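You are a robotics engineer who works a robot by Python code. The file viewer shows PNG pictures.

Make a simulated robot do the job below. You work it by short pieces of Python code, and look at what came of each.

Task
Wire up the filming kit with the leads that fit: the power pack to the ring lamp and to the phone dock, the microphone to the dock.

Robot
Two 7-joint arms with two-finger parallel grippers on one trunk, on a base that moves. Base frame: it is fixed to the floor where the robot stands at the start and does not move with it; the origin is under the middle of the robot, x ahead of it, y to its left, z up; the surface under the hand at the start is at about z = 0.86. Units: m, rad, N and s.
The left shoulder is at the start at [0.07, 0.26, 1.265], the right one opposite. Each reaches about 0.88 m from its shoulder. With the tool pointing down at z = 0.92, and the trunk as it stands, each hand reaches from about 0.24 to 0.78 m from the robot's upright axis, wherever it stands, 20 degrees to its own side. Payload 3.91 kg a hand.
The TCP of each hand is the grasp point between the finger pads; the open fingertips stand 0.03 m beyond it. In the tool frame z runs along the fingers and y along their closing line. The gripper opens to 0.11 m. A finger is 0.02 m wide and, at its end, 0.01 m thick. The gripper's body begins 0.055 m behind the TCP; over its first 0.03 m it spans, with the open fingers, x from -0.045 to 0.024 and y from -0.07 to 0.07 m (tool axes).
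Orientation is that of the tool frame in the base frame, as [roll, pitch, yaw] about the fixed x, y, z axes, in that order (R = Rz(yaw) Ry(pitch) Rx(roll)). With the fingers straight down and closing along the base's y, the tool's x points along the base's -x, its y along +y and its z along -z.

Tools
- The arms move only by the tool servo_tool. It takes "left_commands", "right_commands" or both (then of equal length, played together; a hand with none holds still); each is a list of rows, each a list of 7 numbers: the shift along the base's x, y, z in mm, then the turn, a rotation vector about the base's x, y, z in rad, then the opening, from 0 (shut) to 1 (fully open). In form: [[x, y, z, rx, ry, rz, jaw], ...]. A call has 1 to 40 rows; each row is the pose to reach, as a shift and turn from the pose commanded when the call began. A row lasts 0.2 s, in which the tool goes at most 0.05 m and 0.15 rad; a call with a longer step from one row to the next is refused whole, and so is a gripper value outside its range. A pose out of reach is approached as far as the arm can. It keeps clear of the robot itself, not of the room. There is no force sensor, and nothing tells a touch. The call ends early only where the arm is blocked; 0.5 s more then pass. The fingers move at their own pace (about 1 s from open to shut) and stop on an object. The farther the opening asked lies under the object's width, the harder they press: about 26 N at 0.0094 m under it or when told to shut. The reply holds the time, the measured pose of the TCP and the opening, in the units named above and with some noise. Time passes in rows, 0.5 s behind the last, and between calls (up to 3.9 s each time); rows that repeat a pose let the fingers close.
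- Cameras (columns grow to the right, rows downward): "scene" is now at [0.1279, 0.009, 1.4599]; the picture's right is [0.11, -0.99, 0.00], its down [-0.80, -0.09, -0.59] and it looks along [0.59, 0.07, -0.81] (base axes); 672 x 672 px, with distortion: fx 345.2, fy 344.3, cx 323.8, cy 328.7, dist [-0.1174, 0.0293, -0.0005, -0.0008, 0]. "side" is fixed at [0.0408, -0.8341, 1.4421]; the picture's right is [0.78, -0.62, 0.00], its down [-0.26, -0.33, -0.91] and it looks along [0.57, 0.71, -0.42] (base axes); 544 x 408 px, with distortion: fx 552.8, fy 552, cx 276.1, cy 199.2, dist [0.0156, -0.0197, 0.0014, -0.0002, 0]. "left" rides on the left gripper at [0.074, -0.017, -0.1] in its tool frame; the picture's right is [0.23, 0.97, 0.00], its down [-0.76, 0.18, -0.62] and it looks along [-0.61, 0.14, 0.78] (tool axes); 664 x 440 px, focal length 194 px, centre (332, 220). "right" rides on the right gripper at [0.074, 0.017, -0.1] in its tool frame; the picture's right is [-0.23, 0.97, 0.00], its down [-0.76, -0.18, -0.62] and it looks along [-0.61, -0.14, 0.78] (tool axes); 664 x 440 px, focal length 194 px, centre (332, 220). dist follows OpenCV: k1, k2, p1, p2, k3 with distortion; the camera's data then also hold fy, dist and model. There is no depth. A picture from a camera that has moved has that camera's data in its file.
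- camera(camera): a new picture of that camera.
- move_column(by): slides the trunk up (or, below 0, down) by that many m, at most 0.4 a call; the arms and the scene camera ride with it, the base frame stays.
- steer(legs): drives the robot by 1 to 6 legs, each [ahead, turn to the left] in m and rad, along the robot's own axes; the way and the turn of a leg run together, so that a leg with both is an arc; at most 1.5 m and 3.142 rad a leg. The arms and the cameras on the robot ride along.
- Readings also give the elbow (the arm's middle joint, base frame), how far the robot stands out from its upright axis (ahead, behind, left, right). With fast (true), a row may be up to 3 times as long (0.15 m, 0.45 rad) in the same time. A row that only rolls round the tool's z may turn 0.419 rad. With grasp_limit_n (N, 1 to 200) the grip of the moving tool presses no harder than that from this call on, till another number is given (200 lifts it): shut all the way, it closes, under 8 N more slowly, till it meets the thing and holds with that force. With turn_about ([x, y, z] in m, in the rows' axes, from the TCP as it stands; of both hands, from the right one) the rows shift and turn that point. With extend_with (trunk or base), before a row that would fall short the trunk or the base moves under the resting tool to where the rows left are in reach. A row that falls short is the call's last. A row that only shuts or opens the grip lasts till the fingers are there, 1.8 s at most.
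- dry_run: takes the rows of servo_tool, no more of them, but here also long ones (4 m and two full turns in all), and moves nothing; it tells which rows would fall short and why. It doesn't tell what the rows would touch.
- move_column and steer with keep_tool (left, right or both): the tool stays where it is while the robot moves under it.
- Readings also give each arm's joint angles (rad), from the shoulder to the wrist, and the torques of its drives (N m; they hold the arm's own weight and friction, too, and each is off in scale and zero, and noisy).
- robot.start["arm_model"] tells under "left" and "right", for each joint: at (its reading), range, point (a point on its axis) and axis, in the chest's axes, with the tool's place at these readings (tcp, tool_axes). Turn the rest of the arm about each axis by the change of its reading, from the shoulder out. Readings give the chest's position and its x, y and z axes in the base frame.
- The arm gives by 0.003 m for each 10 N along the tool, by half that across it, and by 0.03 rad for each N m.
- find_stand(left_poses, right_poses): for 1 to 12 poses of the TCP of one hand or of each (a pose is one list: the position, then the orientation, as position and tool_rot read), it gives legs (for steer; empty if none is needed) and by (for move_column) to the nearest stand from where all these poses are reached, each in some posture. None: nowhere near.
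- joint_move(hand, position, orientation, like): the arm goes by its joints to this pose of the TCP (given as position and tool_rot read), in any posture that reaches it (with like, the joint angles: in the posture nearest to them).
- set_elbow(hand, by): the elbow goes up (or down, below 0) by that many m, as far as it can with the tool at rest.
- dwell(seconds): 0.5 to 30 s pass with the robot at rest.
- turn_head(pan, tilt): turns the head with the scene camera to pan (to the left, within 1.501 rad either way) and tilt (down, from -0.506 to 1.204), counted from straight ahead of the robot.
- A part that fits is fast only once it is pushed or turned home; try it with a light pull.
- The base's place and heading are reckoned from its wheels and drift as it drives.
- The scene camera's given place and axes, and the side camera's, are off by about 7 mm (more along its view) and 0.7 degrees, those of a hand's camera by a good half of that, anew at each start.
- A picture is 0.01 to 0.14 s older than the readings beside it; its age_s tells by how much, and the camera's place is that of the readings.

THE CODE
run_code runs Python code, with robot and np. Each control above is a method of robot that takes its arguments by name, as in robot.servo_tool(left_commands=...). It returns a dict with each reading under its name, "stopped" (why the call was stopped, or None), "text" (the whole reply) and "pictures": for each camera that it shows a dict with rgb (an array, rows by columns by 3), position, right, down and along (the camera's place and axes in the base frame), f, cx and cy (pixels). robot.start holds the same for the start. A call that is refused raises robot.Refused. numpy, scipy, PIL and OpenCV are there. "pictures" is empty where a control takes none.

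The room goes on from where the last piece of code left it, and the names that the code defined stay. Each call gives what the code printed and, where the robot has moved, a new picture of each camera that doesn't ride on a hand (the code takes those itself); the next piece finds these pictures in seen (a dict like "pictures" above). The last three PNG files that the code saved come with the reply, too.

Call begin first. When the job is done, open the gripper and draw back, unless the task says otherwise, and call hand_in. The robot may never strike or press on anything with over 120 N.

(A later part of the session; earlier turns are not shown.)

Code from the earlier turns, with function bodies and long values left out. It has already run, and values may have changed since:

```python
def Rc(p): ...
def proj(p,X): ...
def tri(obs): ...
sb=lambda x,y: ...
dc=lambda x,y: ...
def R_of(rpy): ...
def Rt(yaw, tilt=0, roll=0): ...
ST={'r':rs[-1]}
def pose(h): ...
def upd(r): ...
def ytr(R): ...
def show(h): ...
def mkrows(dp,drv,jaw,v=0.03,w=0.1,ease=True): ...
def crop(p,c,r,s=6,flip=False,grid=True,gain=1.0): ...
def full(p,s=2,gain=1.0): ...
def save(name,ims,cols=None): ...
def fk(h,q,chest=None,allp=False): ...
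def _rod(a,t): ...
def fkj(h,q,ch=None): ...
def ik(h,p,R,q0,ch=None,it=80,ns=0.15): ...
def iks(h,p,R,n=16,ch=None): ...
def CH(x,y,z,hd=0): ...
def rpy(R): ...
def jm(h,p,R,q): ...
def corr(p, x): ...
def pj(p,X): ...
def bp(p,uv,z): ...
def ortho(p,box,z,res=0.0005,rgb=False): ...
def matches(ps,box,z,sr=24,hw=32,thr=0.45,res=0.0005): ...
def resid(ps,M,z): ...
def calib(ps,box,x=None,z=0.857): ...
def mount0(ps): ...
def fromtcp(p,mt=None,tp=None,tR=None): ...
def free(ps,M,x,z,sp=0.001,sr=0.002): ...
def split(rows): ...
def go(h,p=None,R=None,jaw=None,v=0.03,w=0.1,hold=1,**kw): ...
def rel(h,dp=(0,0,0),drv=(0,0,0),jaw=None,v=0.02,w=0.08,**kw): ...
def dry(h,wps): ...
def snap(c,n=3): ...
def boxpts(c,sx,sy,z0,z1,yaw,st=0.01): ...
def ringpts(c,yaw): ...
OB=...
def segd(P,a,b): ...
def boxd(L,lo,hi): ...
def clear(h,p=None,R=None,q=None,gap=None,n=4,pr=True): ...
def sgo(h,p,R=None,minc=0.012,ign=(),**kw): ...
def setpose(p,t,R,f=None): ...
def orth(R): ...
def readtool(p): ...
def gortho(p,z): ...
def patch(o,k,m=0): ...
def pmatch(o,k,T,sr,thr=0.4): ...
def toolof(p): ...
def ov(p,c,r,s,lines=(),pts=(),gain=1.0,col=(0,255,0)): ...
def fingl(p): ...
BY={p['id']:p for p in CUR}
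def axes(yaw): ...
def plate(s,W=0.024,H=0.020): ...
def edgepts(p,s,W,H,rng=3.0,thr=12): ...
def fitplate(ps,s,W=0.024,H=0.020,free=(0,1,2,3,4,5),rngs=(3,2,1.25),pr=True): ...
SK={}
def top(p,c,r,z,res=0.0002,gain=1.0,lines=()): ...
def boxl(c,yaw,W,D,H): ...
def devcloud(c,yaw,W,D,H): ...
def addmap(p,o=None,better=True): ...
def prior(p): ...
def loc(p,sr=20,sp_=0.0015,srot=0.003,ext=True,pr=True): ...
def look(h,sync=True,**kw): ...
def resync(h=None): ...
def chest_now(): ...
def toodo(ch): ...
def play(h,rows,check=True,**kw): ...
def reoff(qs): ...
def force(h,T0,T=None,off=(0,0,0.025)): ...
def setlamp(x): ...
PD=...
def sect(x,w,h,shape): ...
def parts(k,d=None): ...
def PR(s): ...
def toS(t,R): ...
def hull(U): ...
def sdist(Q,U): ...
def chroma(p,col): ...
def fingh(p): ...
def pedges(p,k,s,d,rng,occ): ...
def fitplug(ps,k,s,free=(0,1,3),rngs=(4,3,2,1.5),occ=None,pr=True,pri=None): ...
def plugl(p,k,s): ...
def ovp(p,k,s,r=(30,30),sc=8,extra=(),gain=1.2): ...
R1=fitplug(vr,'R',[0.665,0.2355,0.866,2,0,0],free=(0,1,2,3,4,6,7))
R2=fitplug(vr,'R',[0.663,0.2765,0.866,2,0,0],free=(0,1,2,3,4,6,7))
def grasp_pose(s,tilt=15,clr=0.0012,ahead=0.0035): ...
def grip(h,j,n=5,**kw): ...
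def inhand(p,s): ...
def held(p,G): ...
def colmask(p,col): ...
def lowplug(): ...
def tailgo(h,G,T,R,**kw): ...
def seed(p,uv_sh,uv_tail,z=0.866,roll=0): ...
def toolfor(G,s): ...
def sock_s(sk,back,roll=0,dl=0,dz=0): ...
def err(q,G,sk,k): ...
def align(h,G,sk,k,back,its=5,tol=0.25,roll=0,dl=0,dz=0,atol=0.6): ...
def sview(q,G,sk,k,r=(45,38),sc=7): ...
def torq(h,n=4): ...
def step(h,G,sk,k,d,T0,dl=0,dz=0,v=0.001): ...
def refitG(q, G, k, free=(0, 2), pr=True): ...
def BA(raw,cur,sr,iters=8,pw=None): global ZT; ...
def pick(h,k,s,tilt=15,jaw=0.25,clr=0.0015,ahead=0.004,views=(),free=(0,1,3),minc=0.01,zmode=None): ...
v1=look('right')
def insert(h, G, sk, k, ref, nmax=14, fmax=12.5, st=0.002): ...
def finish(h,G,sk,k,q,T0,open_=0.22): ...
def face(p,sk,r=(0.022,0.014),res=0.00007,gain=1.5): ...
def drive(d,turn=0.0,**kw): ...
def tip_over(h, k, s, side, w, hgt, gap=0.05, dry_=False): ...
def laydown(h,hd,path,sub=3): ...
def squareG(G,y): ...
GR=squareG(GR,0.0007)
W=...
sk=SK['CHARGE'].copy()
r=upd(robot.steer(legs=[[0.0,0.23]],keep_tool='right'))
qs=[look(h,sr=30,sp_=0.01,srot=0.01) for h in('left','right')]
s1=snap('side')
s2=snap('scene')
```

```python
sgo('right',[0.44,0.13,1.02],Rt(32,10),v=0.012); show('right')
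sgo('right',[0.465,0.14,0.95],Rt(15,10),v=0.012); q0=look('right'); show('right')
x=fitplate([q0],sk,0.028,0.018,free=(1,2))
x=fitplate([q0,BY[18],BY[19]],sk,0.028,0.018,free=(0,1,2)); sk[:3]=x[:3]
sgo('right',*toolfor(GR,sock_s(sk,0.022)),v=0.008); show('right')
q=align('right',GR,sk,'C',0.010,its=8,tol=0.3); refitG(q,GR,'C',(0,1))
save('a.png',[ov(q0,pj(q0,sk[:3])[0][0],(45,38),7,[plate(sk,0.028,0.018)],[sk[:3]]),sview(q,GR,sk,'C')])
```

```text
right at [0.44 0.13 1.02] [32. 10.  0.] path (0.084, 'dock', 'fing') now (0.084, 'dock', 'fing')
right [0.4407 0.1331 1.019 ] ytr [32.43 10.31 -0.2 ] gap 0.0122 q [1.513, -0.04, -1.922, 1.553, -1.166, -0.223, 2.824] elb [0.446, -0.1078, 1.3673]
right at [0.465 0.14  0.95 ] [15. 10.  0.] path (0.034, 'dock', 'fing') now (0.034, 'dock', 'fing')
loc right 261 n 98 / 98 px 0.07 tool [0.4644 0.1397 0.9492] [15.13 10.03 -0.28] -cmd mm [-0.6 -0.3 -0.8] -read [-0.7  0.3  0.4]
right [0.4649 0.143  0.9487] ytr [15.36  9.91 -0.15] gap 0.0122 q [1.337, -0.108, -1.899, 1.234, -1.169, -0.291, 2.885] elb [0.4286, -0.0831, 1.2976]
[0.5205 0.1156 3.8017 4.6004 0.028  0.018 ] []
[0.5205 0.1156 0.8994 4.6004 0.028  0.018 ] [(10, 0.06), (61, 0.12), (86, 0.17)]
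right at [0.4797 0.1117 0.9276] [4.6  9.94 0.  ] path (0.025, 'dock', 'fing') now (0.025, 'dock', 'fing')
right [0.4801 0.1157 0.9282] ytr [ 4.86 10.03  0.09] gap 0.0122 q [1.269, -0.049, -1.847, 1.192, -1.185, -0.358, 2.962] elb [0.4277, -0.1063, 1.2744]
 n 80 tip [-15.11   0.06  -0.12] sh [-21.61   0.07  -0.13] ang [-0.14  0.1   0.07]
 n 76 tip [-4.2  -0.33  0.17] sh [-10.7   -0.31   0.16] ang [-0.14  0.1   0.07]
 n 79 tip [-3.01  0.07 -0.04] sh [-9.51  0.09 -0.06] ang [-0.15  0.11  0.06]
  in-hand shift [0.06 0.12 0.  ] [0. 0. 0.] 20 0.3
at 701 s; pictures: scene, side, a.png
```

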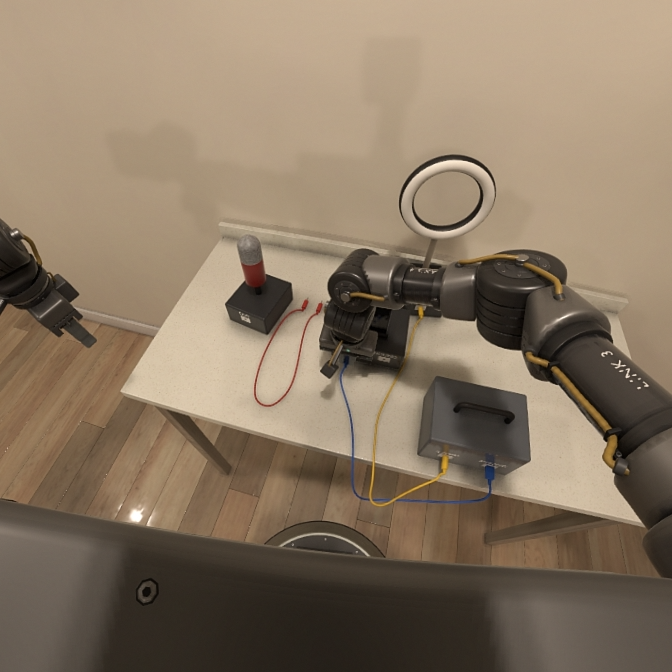

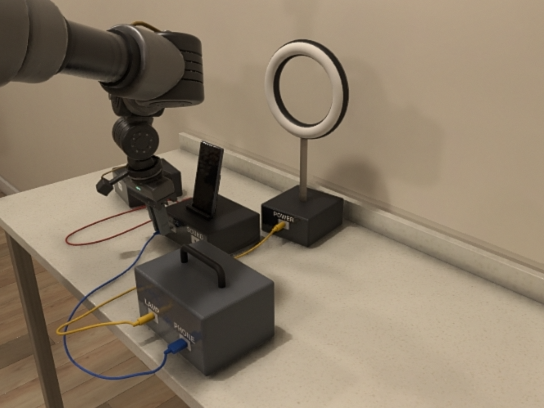

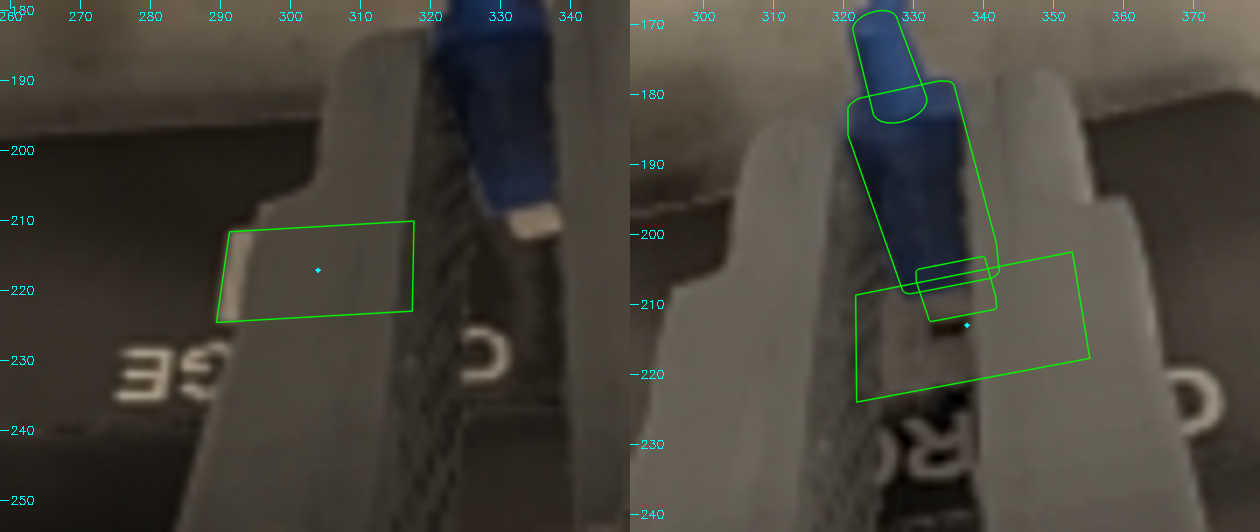

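```python
q,e,T0=insert('right',GR,sk,'C',SK['SOUND'],nmax=11,fmax=12.5,st=0.0018)
save('a.png',[sview(q,GR,sk,'C')])
```

```text
tip [-1.84  0.03  0.49] sh -8.34 cmd tip [-1.21  0.07 -0.04] ang [-0.1  0.1  0. ] F [ 1.5  0.4 -1. ] n 86
 tip [-0.81  0.39  0.52] sh -7.31 cmd tip [ 0.59  0.07 -0.04] ang [-0.1 -0.1  0.1] F [ 3.3  0.  -0.7] n 82
 tip [-0.08  0.45  0.53] sh -6.58 cmd tip [ 2.39  0.07 -0.04] ang [-0.1 -0.2  0. ] F [ 6.   0.7 -1.5] n 78
 tip [0.78 0.55 0.52] sh -5.72 cmd tip [ 4.19  0.07 -0.04] ang [-0.1 -0.2  0.1] F [ 7.4 -0.2 -2.4] n 77
 tip [1.73 0.59 0.5 ] sh -4.77 cmd tip [ 5.99  0.07 -0.04] ang [-0.  -0.4  0.1] F [ 9.6  0.4 -2.7] n 87
 tip [4.03 0.65 0.49] sh -2.47 cmd tip [ 7.79  0.07 -0.04] ang [ 0.1 -0.4  0.1] F [ 8.3  1.  -2.7] n 73
 tip [5.17 0.65 0.48] sh -1.33 cmd tip [ 9.59  0.07 -0.04] ang [ 0.1 -0.5  0.1] F [ 8.1  0.5 -2.6] n 84
 tip [5.2  0.66 0.48] sh -1.29 cmd tip [11.39  0.07 -0.04] ang [ 0.1 -0.7  0.1] F [12.   1.2 -2.5] n 78
 tip [6.43 1.44 0.47] sh -0.06 cmd tip [13.19  0.07 -0.04] ang [ 0.1 -0.7  0.1] F [12.8  0.8 -1.1] n 74
   device moved 0.47
  in-hand shift [-0.96  0.17  0.  ] [0. 0. 0.] 16 0.3
at 714 s; pictures: scene, side, a.png
```

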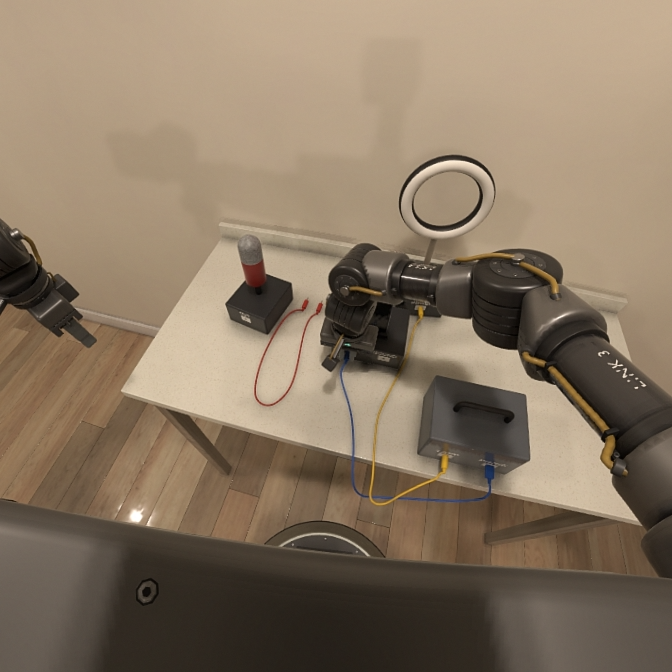

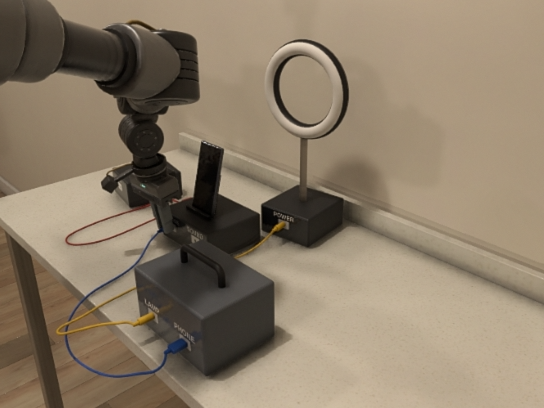

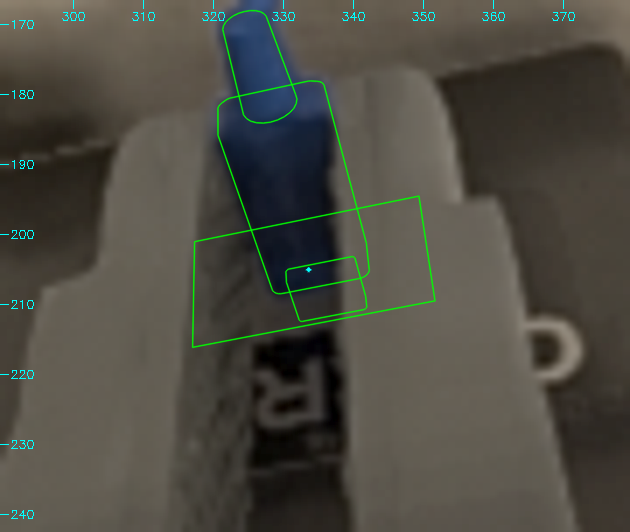

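```python
n_,l_,u_=axes(sk[3]); rel('right',-n_*0.003+l_*0.0012+u_*0.0005,v=0.002); q=look('right',sync=False,pr=False)
s,a,b=finish('right',GR,sk,'C',q,T0,open_=0.24)
sgo('right',[0.475,0.11,0.99],Rt(25,10),minc=0.005)
sgo('right',[0.47,0.075,0.96],Rt(45,12),jaw=0.0); c=look('right')
SK['CHARGE']=fitplate([b,c],sk,0.028,0.018,free=(0,1))
s=fitplug([b,c],'C',np.r_[SK['CHARGE'][:3],4.5,0,0],free=(0,1,3)); print(np.array(axes(sk[3]))@(s[:3]-SK['CHARGE'][:3])*1000)
save('a.png',[crop(z,pj(z,s[:3])[0][0],(45,40),6,gain=1.3) for z in(a,b,c)])
```

```text
tip [6.45 1.45 0.54] sh -0.05 cmd tip [6.48 1.27 0.46] ang [-0.1 -0.   0.1] F [ 1.6  0.5 -0.5] n 77
 tip [6.41 1.43 0.53] sh -0.09 cmd tip [4.48 1.27 0.46] ang [-0.1  0.3  0.1] F [-3.6  0.4 -0.8] n 78
pull moved it by -0.04 mm
 tip [6.4  1.45 0.52] sh -0.10 cmd tip [6.48 1.27 0.46] ang [-0.1  0.1  0.1] F [ 0.1  0.4 -0.9] n 81
right gap 0.026
loc right 279 n 87 / 88 px 0.08 tool [0.5015 0.1151 0.9279] [4.55 9.96 0.11] -cmd mm [ 0.   0.3 -0.1] -read [-0.4  0.6  0.1]
loc right 280 n 92 / 93 px 0.07 tool [0.5016 0.1147 0.9726] [4.53 9.97 0.14] -cmd mm [ 0.1 -0.4 -0.2] -read [0.1 0.1 0.8]
right at [0.475 0.11  0.99 ] [25. 10.  0.] path (0.026, 'dock', 'fing') now (0.038, 'dock', 'fing')
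right at [0.47  0.075 0.96 ] [45. 12.  0.] path (0.02, 'dock', 'fing') now (0.029, 'dock', 'fing')
loc right 281 n 100 / 100 px 0.12 tool [0.4714 0.0761 0.9612] [45.07 12.08 -0.2 ] -cmd mm [1.4 1.1 1.2] -read [-0.4  0.  -0. ]
[0.5217 0.1167 0.8994 4.6004 0.028  0.018 ] [(41, 0.14)]
C [0.5204 0.1178 0.8994 5.8785 0.     0.    ] [24.5 11.5  6.6 10. ] [(95, 0.49), (4, 0.64)]
[-1.1601  1.1835  0.    ]
at 727 s; pictures: scene, side, a.png
```

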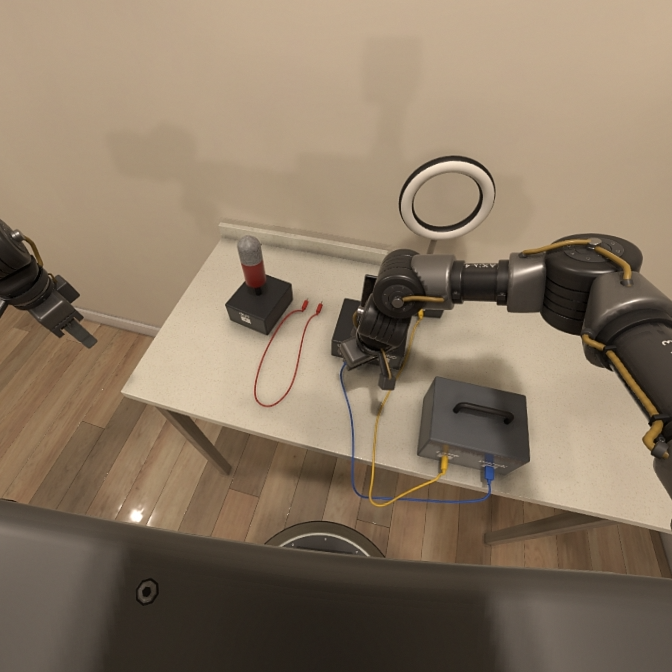

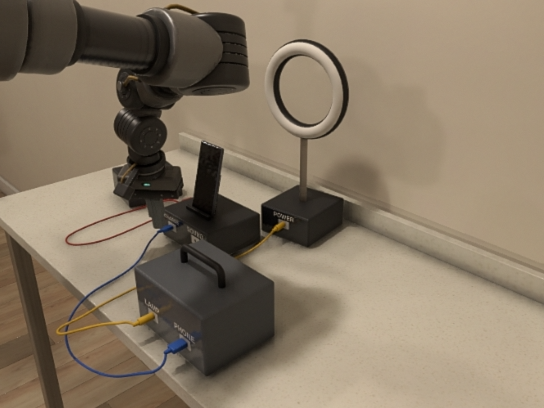

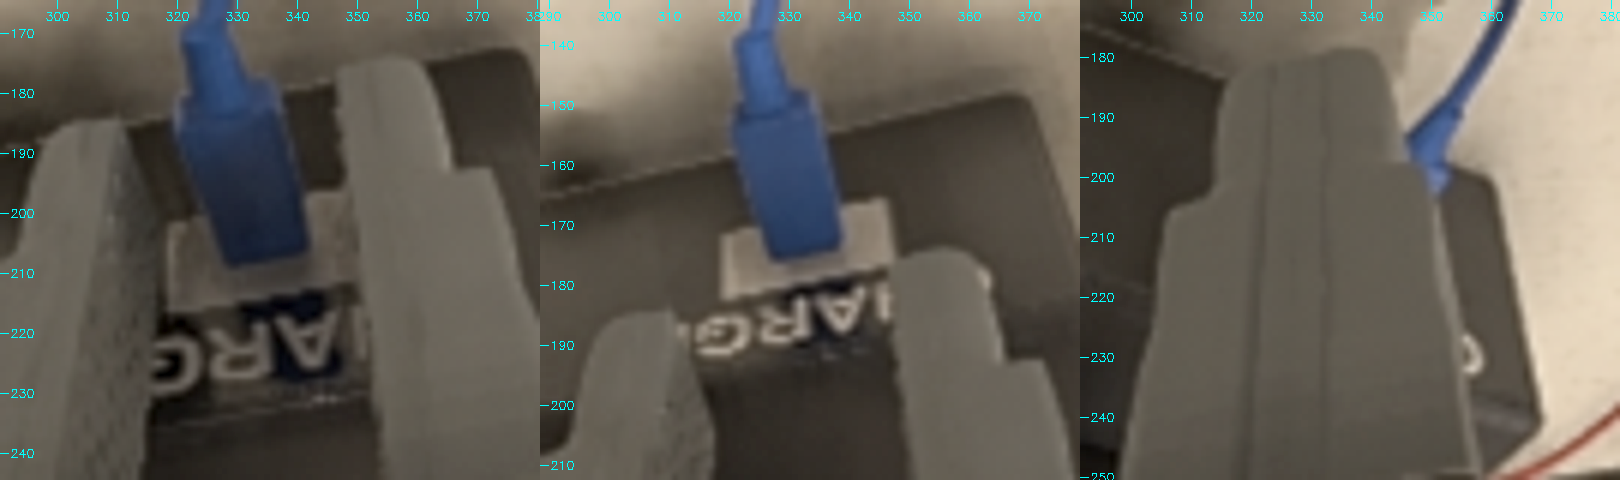

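```python
import inspect
show('right'); show('left')
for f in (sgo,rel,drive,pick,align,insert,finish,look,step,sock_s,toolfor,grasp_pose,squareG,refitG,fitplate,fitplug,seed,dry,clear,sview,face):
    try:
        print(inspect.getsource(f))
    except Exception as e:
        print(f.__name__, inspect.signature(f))
print(SK); print(R1,R2); print(PD['R']); print(OB)
```

```text
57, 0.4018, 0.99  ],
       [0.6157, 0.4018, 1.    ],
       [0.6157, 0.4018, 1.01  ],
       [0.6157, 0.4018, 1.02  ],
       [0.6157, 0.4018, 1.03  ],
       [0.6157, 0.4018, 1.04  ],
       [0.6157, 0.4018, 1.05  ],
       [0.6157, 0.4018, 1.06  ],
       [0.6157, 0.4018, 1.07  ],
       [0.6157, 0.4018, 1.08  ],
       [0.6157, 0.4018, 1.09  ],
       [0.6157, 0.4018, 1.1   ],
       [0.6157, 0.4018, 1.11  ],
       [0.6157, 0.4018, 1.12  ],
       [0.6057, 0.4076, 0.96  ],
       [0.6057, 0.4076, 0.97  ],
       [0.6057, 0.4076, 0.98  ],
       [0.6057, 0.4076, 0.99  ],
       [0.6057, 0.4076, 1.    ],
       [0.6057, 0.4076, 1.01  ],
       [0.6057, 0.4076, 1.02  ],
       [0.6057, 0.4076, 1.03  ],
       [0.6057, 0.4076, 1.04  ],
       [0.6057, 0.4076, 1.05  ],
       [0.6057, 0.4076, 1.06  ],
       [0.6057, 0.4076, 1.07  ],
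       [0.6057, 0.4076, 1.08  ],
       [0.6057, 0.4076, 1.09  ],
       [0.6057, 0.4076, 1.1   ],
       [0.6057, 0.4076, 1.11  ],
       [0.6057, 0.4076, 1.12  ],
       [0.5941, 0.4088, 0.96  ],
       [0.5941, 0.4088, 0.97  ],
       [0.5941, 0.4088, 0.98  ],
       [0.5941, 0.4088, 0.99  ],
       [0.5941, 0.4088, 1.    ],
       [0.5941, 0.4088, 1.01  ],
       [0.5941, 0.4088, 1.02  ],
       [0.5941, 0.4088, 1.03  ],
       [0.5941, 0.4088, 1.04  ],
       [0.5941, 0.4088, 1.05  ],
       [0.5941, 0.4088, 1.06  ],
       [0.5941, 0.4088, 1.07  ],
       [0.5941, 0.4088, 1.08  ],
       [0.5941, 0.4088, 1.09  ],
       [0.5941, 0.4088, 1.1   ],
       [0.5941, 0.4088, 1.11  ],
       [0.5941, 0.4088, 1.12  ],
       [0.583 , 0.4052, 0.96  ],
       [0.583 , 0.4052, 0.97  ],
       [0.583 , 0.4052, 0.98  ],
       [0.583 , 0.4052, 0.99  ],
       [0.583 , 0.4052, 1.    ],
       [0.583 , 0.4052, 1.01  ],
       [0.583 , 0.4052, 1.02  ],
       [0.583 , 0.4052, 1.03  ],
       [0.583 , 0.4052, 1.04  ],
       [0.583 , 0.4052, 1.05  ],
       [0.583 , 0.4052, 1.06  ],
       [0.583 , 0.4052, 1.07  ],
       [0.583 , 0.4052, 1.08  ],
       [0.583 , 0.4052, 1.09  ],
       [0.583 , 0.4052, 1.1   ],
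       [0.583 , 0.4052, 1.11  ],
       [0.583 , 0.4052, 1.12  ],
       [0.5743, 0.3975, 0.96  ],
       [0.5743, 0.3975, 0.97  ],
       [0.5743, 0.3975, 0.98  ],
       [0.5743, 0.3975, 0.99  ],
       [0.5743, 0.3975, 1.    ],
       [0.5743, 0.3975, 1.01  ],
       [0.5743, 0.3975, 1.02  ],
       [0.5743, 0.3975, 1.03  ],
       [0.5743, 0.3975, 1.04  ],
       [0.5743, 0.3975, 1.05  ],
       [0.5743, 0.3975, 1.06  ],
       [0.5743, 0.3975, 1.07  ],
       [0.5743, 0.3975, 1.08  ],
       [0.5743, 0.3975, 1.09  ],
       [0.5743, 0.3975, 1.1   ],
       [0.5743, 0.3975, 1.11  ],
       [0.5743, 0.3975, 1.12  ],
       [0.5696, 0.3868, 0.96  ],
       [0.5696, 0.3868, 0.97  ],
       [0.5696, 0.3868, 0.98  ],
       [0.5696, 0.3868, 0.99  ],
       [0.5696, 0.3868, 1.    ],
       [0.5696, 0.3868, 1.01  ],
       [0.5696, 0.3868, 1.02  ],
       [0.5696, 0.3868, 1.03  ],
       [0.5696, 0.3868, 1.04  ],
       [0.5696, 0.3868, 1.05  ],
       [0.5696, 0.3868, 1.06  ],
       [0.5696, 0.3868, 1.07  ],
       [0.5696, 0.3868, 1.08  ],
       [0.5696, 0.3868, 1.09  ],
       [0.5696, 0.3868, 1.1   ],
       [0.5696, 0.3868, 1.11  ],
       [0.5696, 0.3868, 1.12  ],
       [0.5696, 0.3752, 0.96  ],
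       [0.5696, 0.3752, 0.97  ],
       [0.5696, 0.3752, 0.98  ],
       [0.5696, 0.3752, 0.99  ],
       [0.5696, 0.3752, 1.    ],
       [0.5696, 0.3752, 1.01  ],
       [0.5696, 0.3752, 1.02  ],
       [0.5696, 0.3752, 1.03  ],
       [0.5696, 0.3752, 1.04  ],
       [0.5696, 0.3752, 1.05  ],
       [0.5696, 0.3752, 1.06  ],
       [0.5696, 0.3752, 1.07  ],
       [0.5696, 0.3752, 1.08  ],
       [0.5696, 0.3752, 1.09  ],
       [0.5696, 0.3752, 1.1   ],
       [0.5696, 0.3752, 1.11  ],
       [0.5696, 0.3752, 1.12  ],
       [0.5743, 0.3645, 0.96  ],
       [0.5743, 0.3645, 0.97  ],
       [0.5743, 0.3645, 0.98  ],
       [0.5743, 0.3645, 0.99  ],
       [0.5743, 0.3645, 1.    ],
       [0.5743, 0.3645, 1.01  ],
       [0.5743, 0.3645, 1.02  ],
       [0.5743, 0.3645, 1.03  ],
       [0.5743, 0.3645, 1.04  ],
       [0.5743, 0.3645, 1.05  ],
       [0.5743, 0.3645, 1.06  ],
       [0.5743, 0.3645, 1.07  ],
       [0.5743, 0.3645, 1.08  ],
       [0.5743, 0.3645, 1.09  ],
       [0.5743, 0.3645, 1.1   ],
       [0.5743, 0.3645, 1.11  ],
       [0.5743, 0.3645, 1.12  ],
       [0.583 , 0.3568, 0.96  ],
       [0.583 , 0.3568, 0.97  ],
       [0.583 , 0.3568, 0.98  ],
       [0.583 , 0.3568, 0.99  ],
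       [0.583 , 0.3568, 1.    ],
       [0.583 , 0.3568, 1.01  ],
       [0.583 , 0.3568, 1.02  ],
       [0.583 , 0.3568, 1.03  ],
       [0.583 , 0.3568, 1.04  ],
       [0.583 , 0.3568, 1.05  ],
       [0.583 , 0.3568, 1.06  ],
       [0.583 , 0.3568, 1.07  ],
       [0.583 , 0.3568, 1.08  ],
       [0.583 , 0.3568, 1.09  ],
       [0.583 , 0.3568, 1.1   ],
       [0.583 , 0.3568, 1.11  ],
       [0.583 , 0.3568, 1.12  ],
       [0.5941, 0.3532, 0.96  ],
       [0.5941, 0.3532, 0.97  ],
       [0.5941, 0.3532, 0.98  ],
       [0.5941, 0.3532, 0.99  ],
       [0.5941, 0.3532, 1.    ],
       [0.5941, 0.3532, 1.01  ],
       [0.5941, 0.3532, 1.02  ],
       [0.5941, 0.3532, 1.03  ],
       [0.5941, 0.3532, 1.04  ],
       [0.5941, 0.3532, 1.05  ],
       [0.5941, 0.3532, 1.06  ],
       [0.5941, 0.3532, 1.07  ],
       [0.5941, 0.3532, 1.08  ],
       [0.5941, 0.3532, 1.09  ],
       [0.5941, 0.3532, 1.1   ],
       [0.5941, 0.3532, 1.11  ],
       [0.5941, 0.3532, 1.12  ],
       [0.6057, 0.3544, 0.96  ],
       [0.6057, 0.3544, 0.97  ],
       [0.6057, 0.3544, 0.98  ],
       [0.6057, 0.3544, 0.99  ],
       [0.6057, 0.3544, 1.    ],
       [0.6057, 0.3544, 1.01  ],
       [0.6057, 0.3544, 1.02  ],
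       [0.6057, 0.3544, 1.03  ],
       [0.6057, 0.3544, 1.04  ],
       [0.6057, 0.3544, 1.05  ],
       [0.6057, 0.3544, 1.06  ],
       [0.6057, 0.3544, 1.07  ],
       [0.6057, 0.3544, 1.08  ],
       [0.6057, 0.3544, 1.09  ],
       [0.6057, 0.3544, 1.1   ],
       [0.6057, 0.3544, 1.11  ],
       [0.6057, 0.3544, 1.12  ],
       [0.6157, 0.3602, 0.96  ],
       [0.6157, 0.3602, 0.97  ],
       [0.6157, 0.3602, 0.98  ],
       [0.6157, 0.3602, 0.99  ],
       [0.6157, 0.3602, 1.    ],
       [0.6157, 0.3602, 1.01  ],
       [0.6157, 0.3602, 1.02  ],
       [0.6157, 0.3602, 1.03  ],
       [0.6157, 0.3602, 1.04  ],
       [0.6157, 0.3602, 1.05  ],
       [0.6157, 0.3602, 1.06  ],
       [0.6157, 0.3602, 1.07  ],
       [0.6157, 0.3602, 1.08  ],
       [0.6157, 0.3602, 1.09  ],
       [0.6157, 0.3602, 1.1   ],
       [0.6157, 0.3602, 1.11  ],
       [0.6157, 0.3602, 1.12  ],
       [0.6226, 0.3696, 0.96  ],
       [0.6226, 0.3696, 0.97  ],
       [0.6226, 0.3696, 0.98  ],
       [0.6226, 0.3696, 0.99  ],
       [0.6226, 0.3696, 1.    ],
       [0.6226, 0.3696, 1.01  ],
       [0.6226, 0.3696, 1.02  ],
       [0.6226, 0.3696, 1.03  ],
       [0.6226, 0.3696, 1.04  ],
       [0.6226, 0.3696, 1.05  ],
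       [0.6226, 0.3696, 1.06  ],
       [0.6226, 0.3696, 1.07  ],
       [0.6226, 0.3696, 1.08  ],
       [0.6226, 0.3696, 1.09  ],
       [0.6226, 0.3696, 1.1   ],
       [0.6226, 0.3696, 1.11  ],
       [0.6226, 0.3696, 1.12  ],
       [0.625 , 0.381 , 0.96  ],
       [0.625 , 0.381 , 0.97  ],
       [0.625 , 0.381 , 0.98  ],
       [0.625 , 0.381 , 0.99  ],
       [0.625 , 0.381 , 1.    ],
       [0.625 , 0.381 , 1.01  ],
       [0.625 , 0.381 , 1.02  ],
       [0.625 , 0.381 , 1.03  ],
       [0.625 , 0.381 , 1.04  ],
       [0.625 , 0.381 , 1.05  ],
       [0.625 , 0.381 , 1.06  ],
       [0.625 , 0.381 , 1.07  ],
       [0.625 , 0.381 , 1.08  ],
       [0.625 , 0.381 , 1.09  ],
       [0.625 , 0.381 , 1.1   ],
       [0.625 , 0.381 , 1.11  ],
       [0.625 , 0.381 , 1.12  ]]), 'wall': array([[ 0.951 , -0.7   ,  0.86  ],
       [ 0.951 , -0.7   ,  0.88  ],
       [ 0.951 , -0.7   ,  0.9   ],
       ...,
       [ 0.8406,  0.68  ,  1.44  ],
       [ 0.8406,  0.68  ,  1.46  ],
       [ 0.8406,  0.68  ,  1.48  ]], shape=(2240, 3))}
at 727 s; pictures: none, as the robot has not moved
```

```python
show('right'); show('left')
print(SK); print(R1,R2); print(list(OB.keys()))
```

```text
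right [0.4729 0.0794 0.9615] ytr [45.56 12.09 -0.09] gap 0.0 q [1.349, 0.148, -1.876, 1.531, -1.073, -0.358, 2.349] elb [0.4577, -0.1791, 1.3059]
left [0.2608 0.5431 1.1299] ytr [-16.61   4.98  -0.21] gap 0.0273 q [1.859, 1.264, -1.948, 2.061, -1.354, 0.009, 1.834] elb [0.0252, 0.643, 1.4263]
{'OUT': array([ 0.5279,  0.3895,  0.8997, -6.557 ,  0.028 ,  0.018 ]), 'CHARGE': array([0.5217, 0.1167, 0.8994, 4.6004, 0.028 , 0.018 ]), 'SOUND': array([0.5272, 0.0322, 0.8995, 4.7643, 0.028 , 0.018 ]), 'POWER': array([ 0.7109, -0.0249,  0.9003, 14.1634,  0.028 ,  0.018 ]), 'LAMP': array([ 0.3447, -0.1374,  0.8996,  4.2407,  0.028 ,  0.018 ]), 'PHONE': array([ 0.3515, -0.2275,  0.8995,  4.1292,  0.028 ,  0.018 ])}
[ 0.6642  0.2354  0.8658  2.5602 -0.8615  0.      0.0261  0.0113  0.012   0.01  ] [ 0.6622  0.2764  0.8661  2.8046 -0.3421  0.      0.0259  0.0112  0.012   0.01  ]
['pack', 'handle', 'dock', 'phone', 'lamp', 'stem', 'ring', 'micbase', 'mic', 'wall']
at 727 s; pictures: none, as the robot has not moved
```

```python
rel('right',[-0.02,0,0.02],v=0.02)
sgo('right',[0.44,0.04,0.97],Rt(10,13),jaw=0.6)
v1=look('right')
sgo('right',[0.47,0.03,0.935],Rt(5,13),jaw=0.6,minc=0.008)
v2=look('right')
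sgo('right',[0.45,0.06,0.94],Rt(10,20),jaw=0.6,minc=0.008)
v3=look('right')
for v in (v1,v2,v3):
    print(fitplate([v],SK['SOUND'],0.028,0.018,free=(0,1)))
s=fitplate([v1,v2,v3],SK['SOUND'],0.028,0.018,free=(0,1,2,3)); print(s)
save('a',[face(v,s) for v in (v1,v2,v3)])
save('b',[full(v) for v in (v1,v2)],cols=1)
```

```text
Traceback (most recent call last):
  File "code105", line 2, in <module>
    sgo('right',[0.44,0.04,0.97],Rt(10,13),jaw=0.6)
    ~~~^^^^^^^^^^^^^^^^^^^^^^^^^^^^^^^^^^^^^^^^^^^^
  File "code19", line 12, in sgo
    r=go(h,p,R,**kw); o=[x for x in clear(h,pr=False) if x[1] not in ign]
  File "code16", line 25, in go
    return play(h,rows+[rows[-1]]*hold,**kw)
  File "code27", line 44, in play
    if 'every row is in reach' not in t: raise RuntimeError('dry: '+t)
                                         ^^^^^^^^^^^^^^^^^^^^^^^^^^^^^
RuntimeError: dry: right hand would fall short: row 10, 11 (row 10: joint 5, 7 at its end (1 is at the shoulder); short by 0.005 m and 0.07 rad; another posture of the arm reaches the last pose; with extend_with the robot looks for a place from which the rows are in reach)
at 728 s; pictures: scene, side
```

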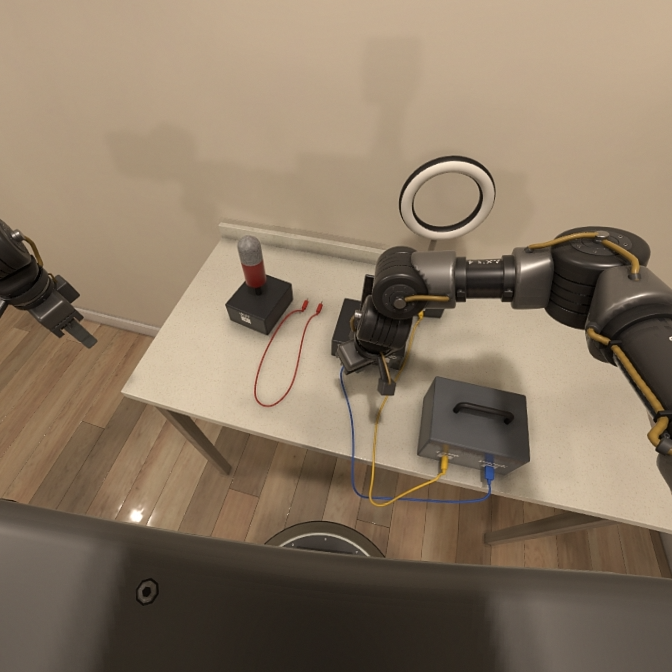

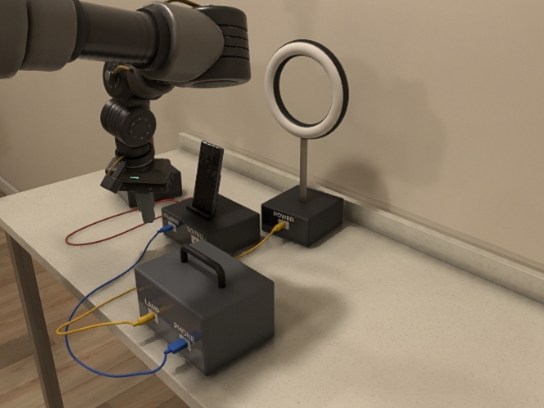

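```python
show('right')
print(ST['r']['chest position'],ST['r']['robot x, y, heading'])
print([ (j['range']) for j in robot.start['arm_model']['right']['joints']] if 'joints' in robot.start['arm_model']['right'] else robot.start['arm_model']['right'].keys())
for p,R in [([0.47,0.03,0.935],Rt(5,13)),([0.49,0.03,0.90],Rt(5,13)),([0.515,0.032,0.91],Rt(5,13)),([0.47,0.11,0.91],Rt(5,13)),([0.47,0.03,0.935],Rt(15,13)),([0.47,0.03,0.935],Rt(5,0)),([0.47,0.03,0.935],Rt(5,25))]:
    print(p,ytr(R),dry('right',[(p,R)]))
```

```text
right [0.4511 0.0777 0.981 ] ytr [45.44 12.15 -0.15] gap 0.0 q [1.374, 0.154, -1.852, 1.639, -1.138, -0.384, 2.452] elb [0.4577, -0.1794, 1.3149]
[-0.0373, 0.001, 1.397] [-0.0355, 0.0008, 0.231]
dict_keys(['at', 'range', 'point', 'axis', 'slides', 'tcp', 'tool_axes'])
[0.47, 0.03, 0.935] [ 5. 13.  0.] every row is in reach
[0.49, 0.03, 0.9] [ 5. 13.  0.] every row is in reach
[0.515, 0.032, 0.91] [ 5. 13.  0.] every row is in reach
[0.47, 0.11, 0.91] [ 5. 13.  0.] every row is in reach
[0.47, 0.03, 0.935] [15. 13.  0.] every row is in reach
[0.47, 0.03, 0.935] [ 5. -0.  0.] every row is in reach
[0.47, 0.03, 0.935] [ 5. 25.  0.] every row is in reach
at 728 s; pictures: scene, side
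```

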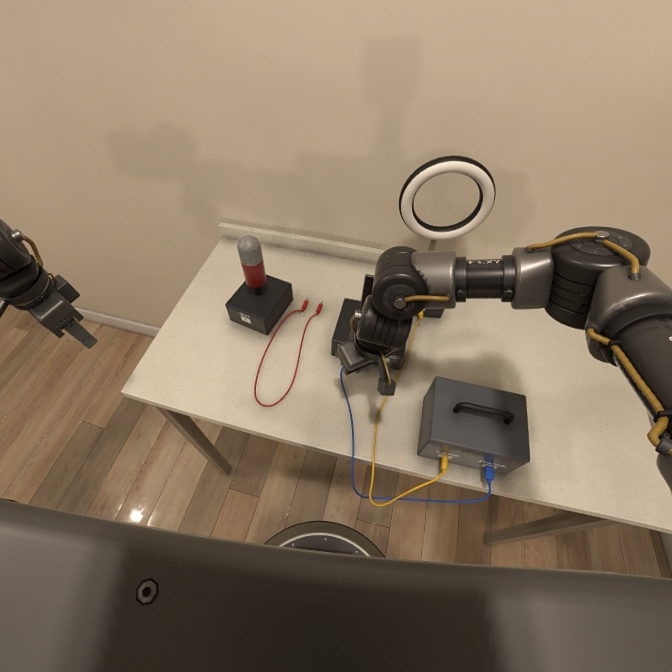

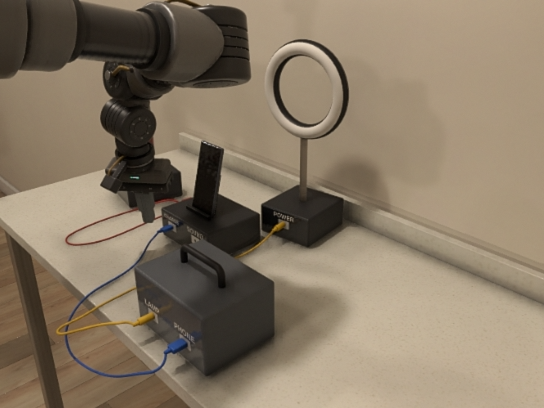

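```python
sgo('right',[0.465,0.04,0.955],Rt(22,13),jaw=0.5)
v1=look('right')
sgo('right',[0.475,0.03,0.925],Rt(5,13),jaw=0.5,minc=0.008)
v2=look('right')
sgo('right',[0.465,0.045,0.93],Rt(8,24),jaw=0.5,minc=0.008)
v3=look('right')
for v in (v1,v2,v3):
    print(v['n'],fitplate([v],SK['SOUND'],0.028,0.018,free=(0,1)))
s=fitplate([v1,v2,v3],SK['SOUND'],0.028,0.018,free=(0,1,2,3)); print(s)
save('a',[face(v,s) for v in (v1,v2,v3)])
save('b',[full(v) for v in (v1,v2)],cols=1)
```

```text
right at [0.465 0.04  0.955] [22. 13.  0.] path (0.031, 'dock', 'fing') now (0.031, 'dock', 'fing')
loc right 282 n 85 / 85 px 0.06 tool [0.4646 0.0401 0.9549] [22.39 12.68  0.1 ] -cmd mm [-0.4  0.1 -0.1] -read [ 0.4 -0.1  0.2]
right at [0.475 0.03  0.925] [ 5. 13.  0.] path (0.033, 'dock', 'fing') now (0.035, 'dock', 'fing')
loc right 283 n 59 / 60 px 0.07 tool [0.4747 0.0295 0.9243] [ 4.99 13.04  0.02] -cmd mm [-0.3 -0.5 -0.7] -read [-0.2  0.1 -0. ]
right at [0.465 0.045 0.93 ] [ 8. 24.  0.] path (0.035, 'dock', 'fing') now (0.036, 'dock', 'fing')
loc right 284 n 60 / 61 px 0.07 tool [0.4654 0.0448 0.9305] [ 7.87 24.23  0.26] -cmd mm [ 0.4 -0.2  0.5] -read [-0.8  0.2  0.4]
[0.5278 0.0333 0.8995 4.7643 0.028  0.018 ] [(47, 0.18)]
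85 [0.5278 0.0333 0.8995 4.7643 0.028  0.018 ]
[0.5275 0.033  0.8995 4.7643 0.028  0.018 ] [(62, 0.18)]
59 [0.5275 0.033  0.8995 4.7643 0.028  0.018 ]
[0.5275 0.033  0.8995 4.7643 0.028  0.018 ] [(58, 0.18)]
60 [0.5275 0.033  0.8995 4.7643 0.028  0.018 ]
[0.5267 0.0331 0.9002 4.1327 0.028  0.018 ] [(49, 0.16), (62, 0.13), (60, 0.16)]
[0.5267 0.0331 0.9002 4.1327 0.028  0.018 ]
Traceback (most recent call last):
  File "code107", line 10, in <module>
    save('a',[face(v,s) for v in (v1,v2,v3)])
    ~~~~^^^^^^^^^^^^^^^^^^^^^^^^^^^^^^^^^^^^^
  File "code4", line 78, in save
    Image.fromarray(o).save(name)
    ~~~~~~~~~~~~~~~~~~~~~~~^^^^^^
ValueError: unknown file extension:
at 732 s; pictures: scene, side
```

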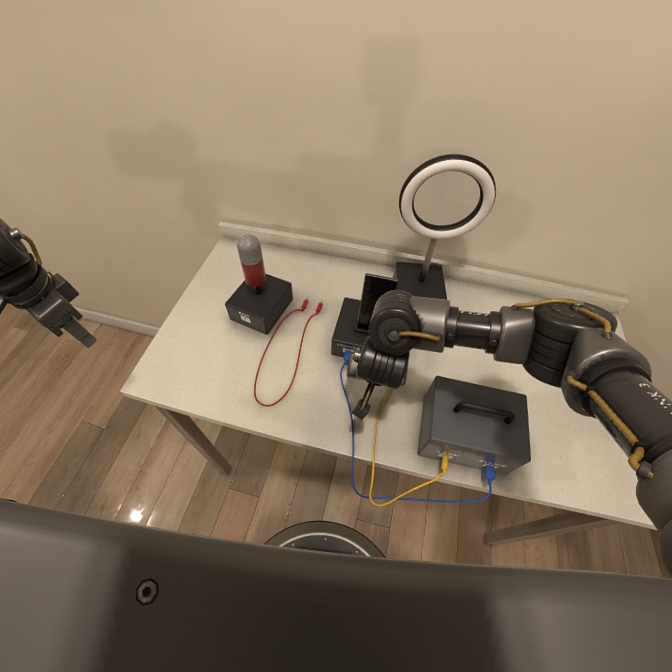

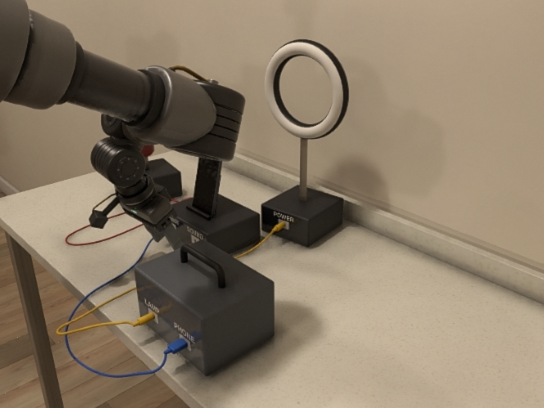

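```python
sS=fitplate([v1,v2,v3],np.r_[0.5275,0.033,0.8995,4.3,0.028,0.018],0.028,0.018,free=(0,1)); print(sS)
save('a.png',[face(v,sS) for v in (v1,v2,v3)])
save('b.png',[full(v) for v in (v1,v2)],cols=1)
for s_ in (R1,):
    for tilt in (5,13,20):
        p,R=grasp_pose(s_,tilt,0.0015,0.004)
        print(tilt,p,dry('right',[([0.47,0.1,0.96],Rt(20,13)),([0.5,0.23,0.96],Rt(15,13)),(p+[0,0,0.04],R),(p,R)]))
        q=ik('right',p,R,np.array(ST['r']['right_joint angles']),it=60,ns=0.0)
        print(q); clear('right',p,R,q[0],0.027)
```

```text
[0.5275 0.0331 0.8995 4.3    0.028  0.018 ] [(46, 0.18), (62, 0.21), (58, 0.22)]
[0.5275 0.0331 0.8995 4.3    0.028  0.018 ]
5 [0.6476 0.2346 0.8918] right hand would fall short: row 3, 4 (row 3: the arm would meet the robot's body; short by 0.148 m and 0.244 rad; no clear posture reaches the last pose from here; it does with the base 0.2 m ahead and 0.0 to the left; with extend_with the robot looks for a place from which the rows are in reach)
(array([ 1.0721, -0.4014, -0.2963,  0.0349,  0.0008, -1.0889,  0.6975]), np.float64(0.10405107063492007), np.float64(0.0))
clear right [(-0.017, 'phone', 'fore'), (0.009, 'dock', 'body'), (0.015, 'micbase', 'body'), (0.05, 'mic', 'body')]
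13 [0.6437 0.2344 0.8925] right hand would fall short: row 3, 4 (row 3: the arm would meet the robot's body; short by 0.143 m and 0.209 rad; no clear posture reaches the last pose from here; it does with the base 0.1 m ahead and 0.0 to the left and the trunk moved by -0.15; with extend_with the robot looks for a place from which the rows are in reach)
(array([ 1.0485, -0.4014, -0.4387,  0.0349, -0.001 , -0.9826,  0.7873]), np.float64(0.09289350924305917), np.float64(0.0))
clear right [(-0.016, 'phone', 'fore'), (0.005, 'dock', 'body'), (0.016, 'micbase', 'body'), (0.049, 'mic', 'body')]
20 [0.6405 0.2343 0.8927] right hand would fall short: row 3, 4 (row 3: the arm would meet the robot's body; short by 0.14 m and 0.244 rad; no clear posture reaches the last pose from here; it does with the base 0.1 m ahead and 0.0 to the left and the trunk moved by -0.15; with extend_with the robot looks for a place from which the rows are in reach)
(array([ 1.0257, -0.4014, -0.5856,  0.0349, -0.0023, -0.8931,  0.8891]), np.float64(0.08583683051382163), np.float64(0.0))
clear right [(-0.012, 'phone', 'fore'), (0.001, 'dock', 'body'), (0.015, 'micbase', 'body'), (0.049, 'mic', 'body')]
at 732 s; pictures: scene, side, a.png, b.png
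```

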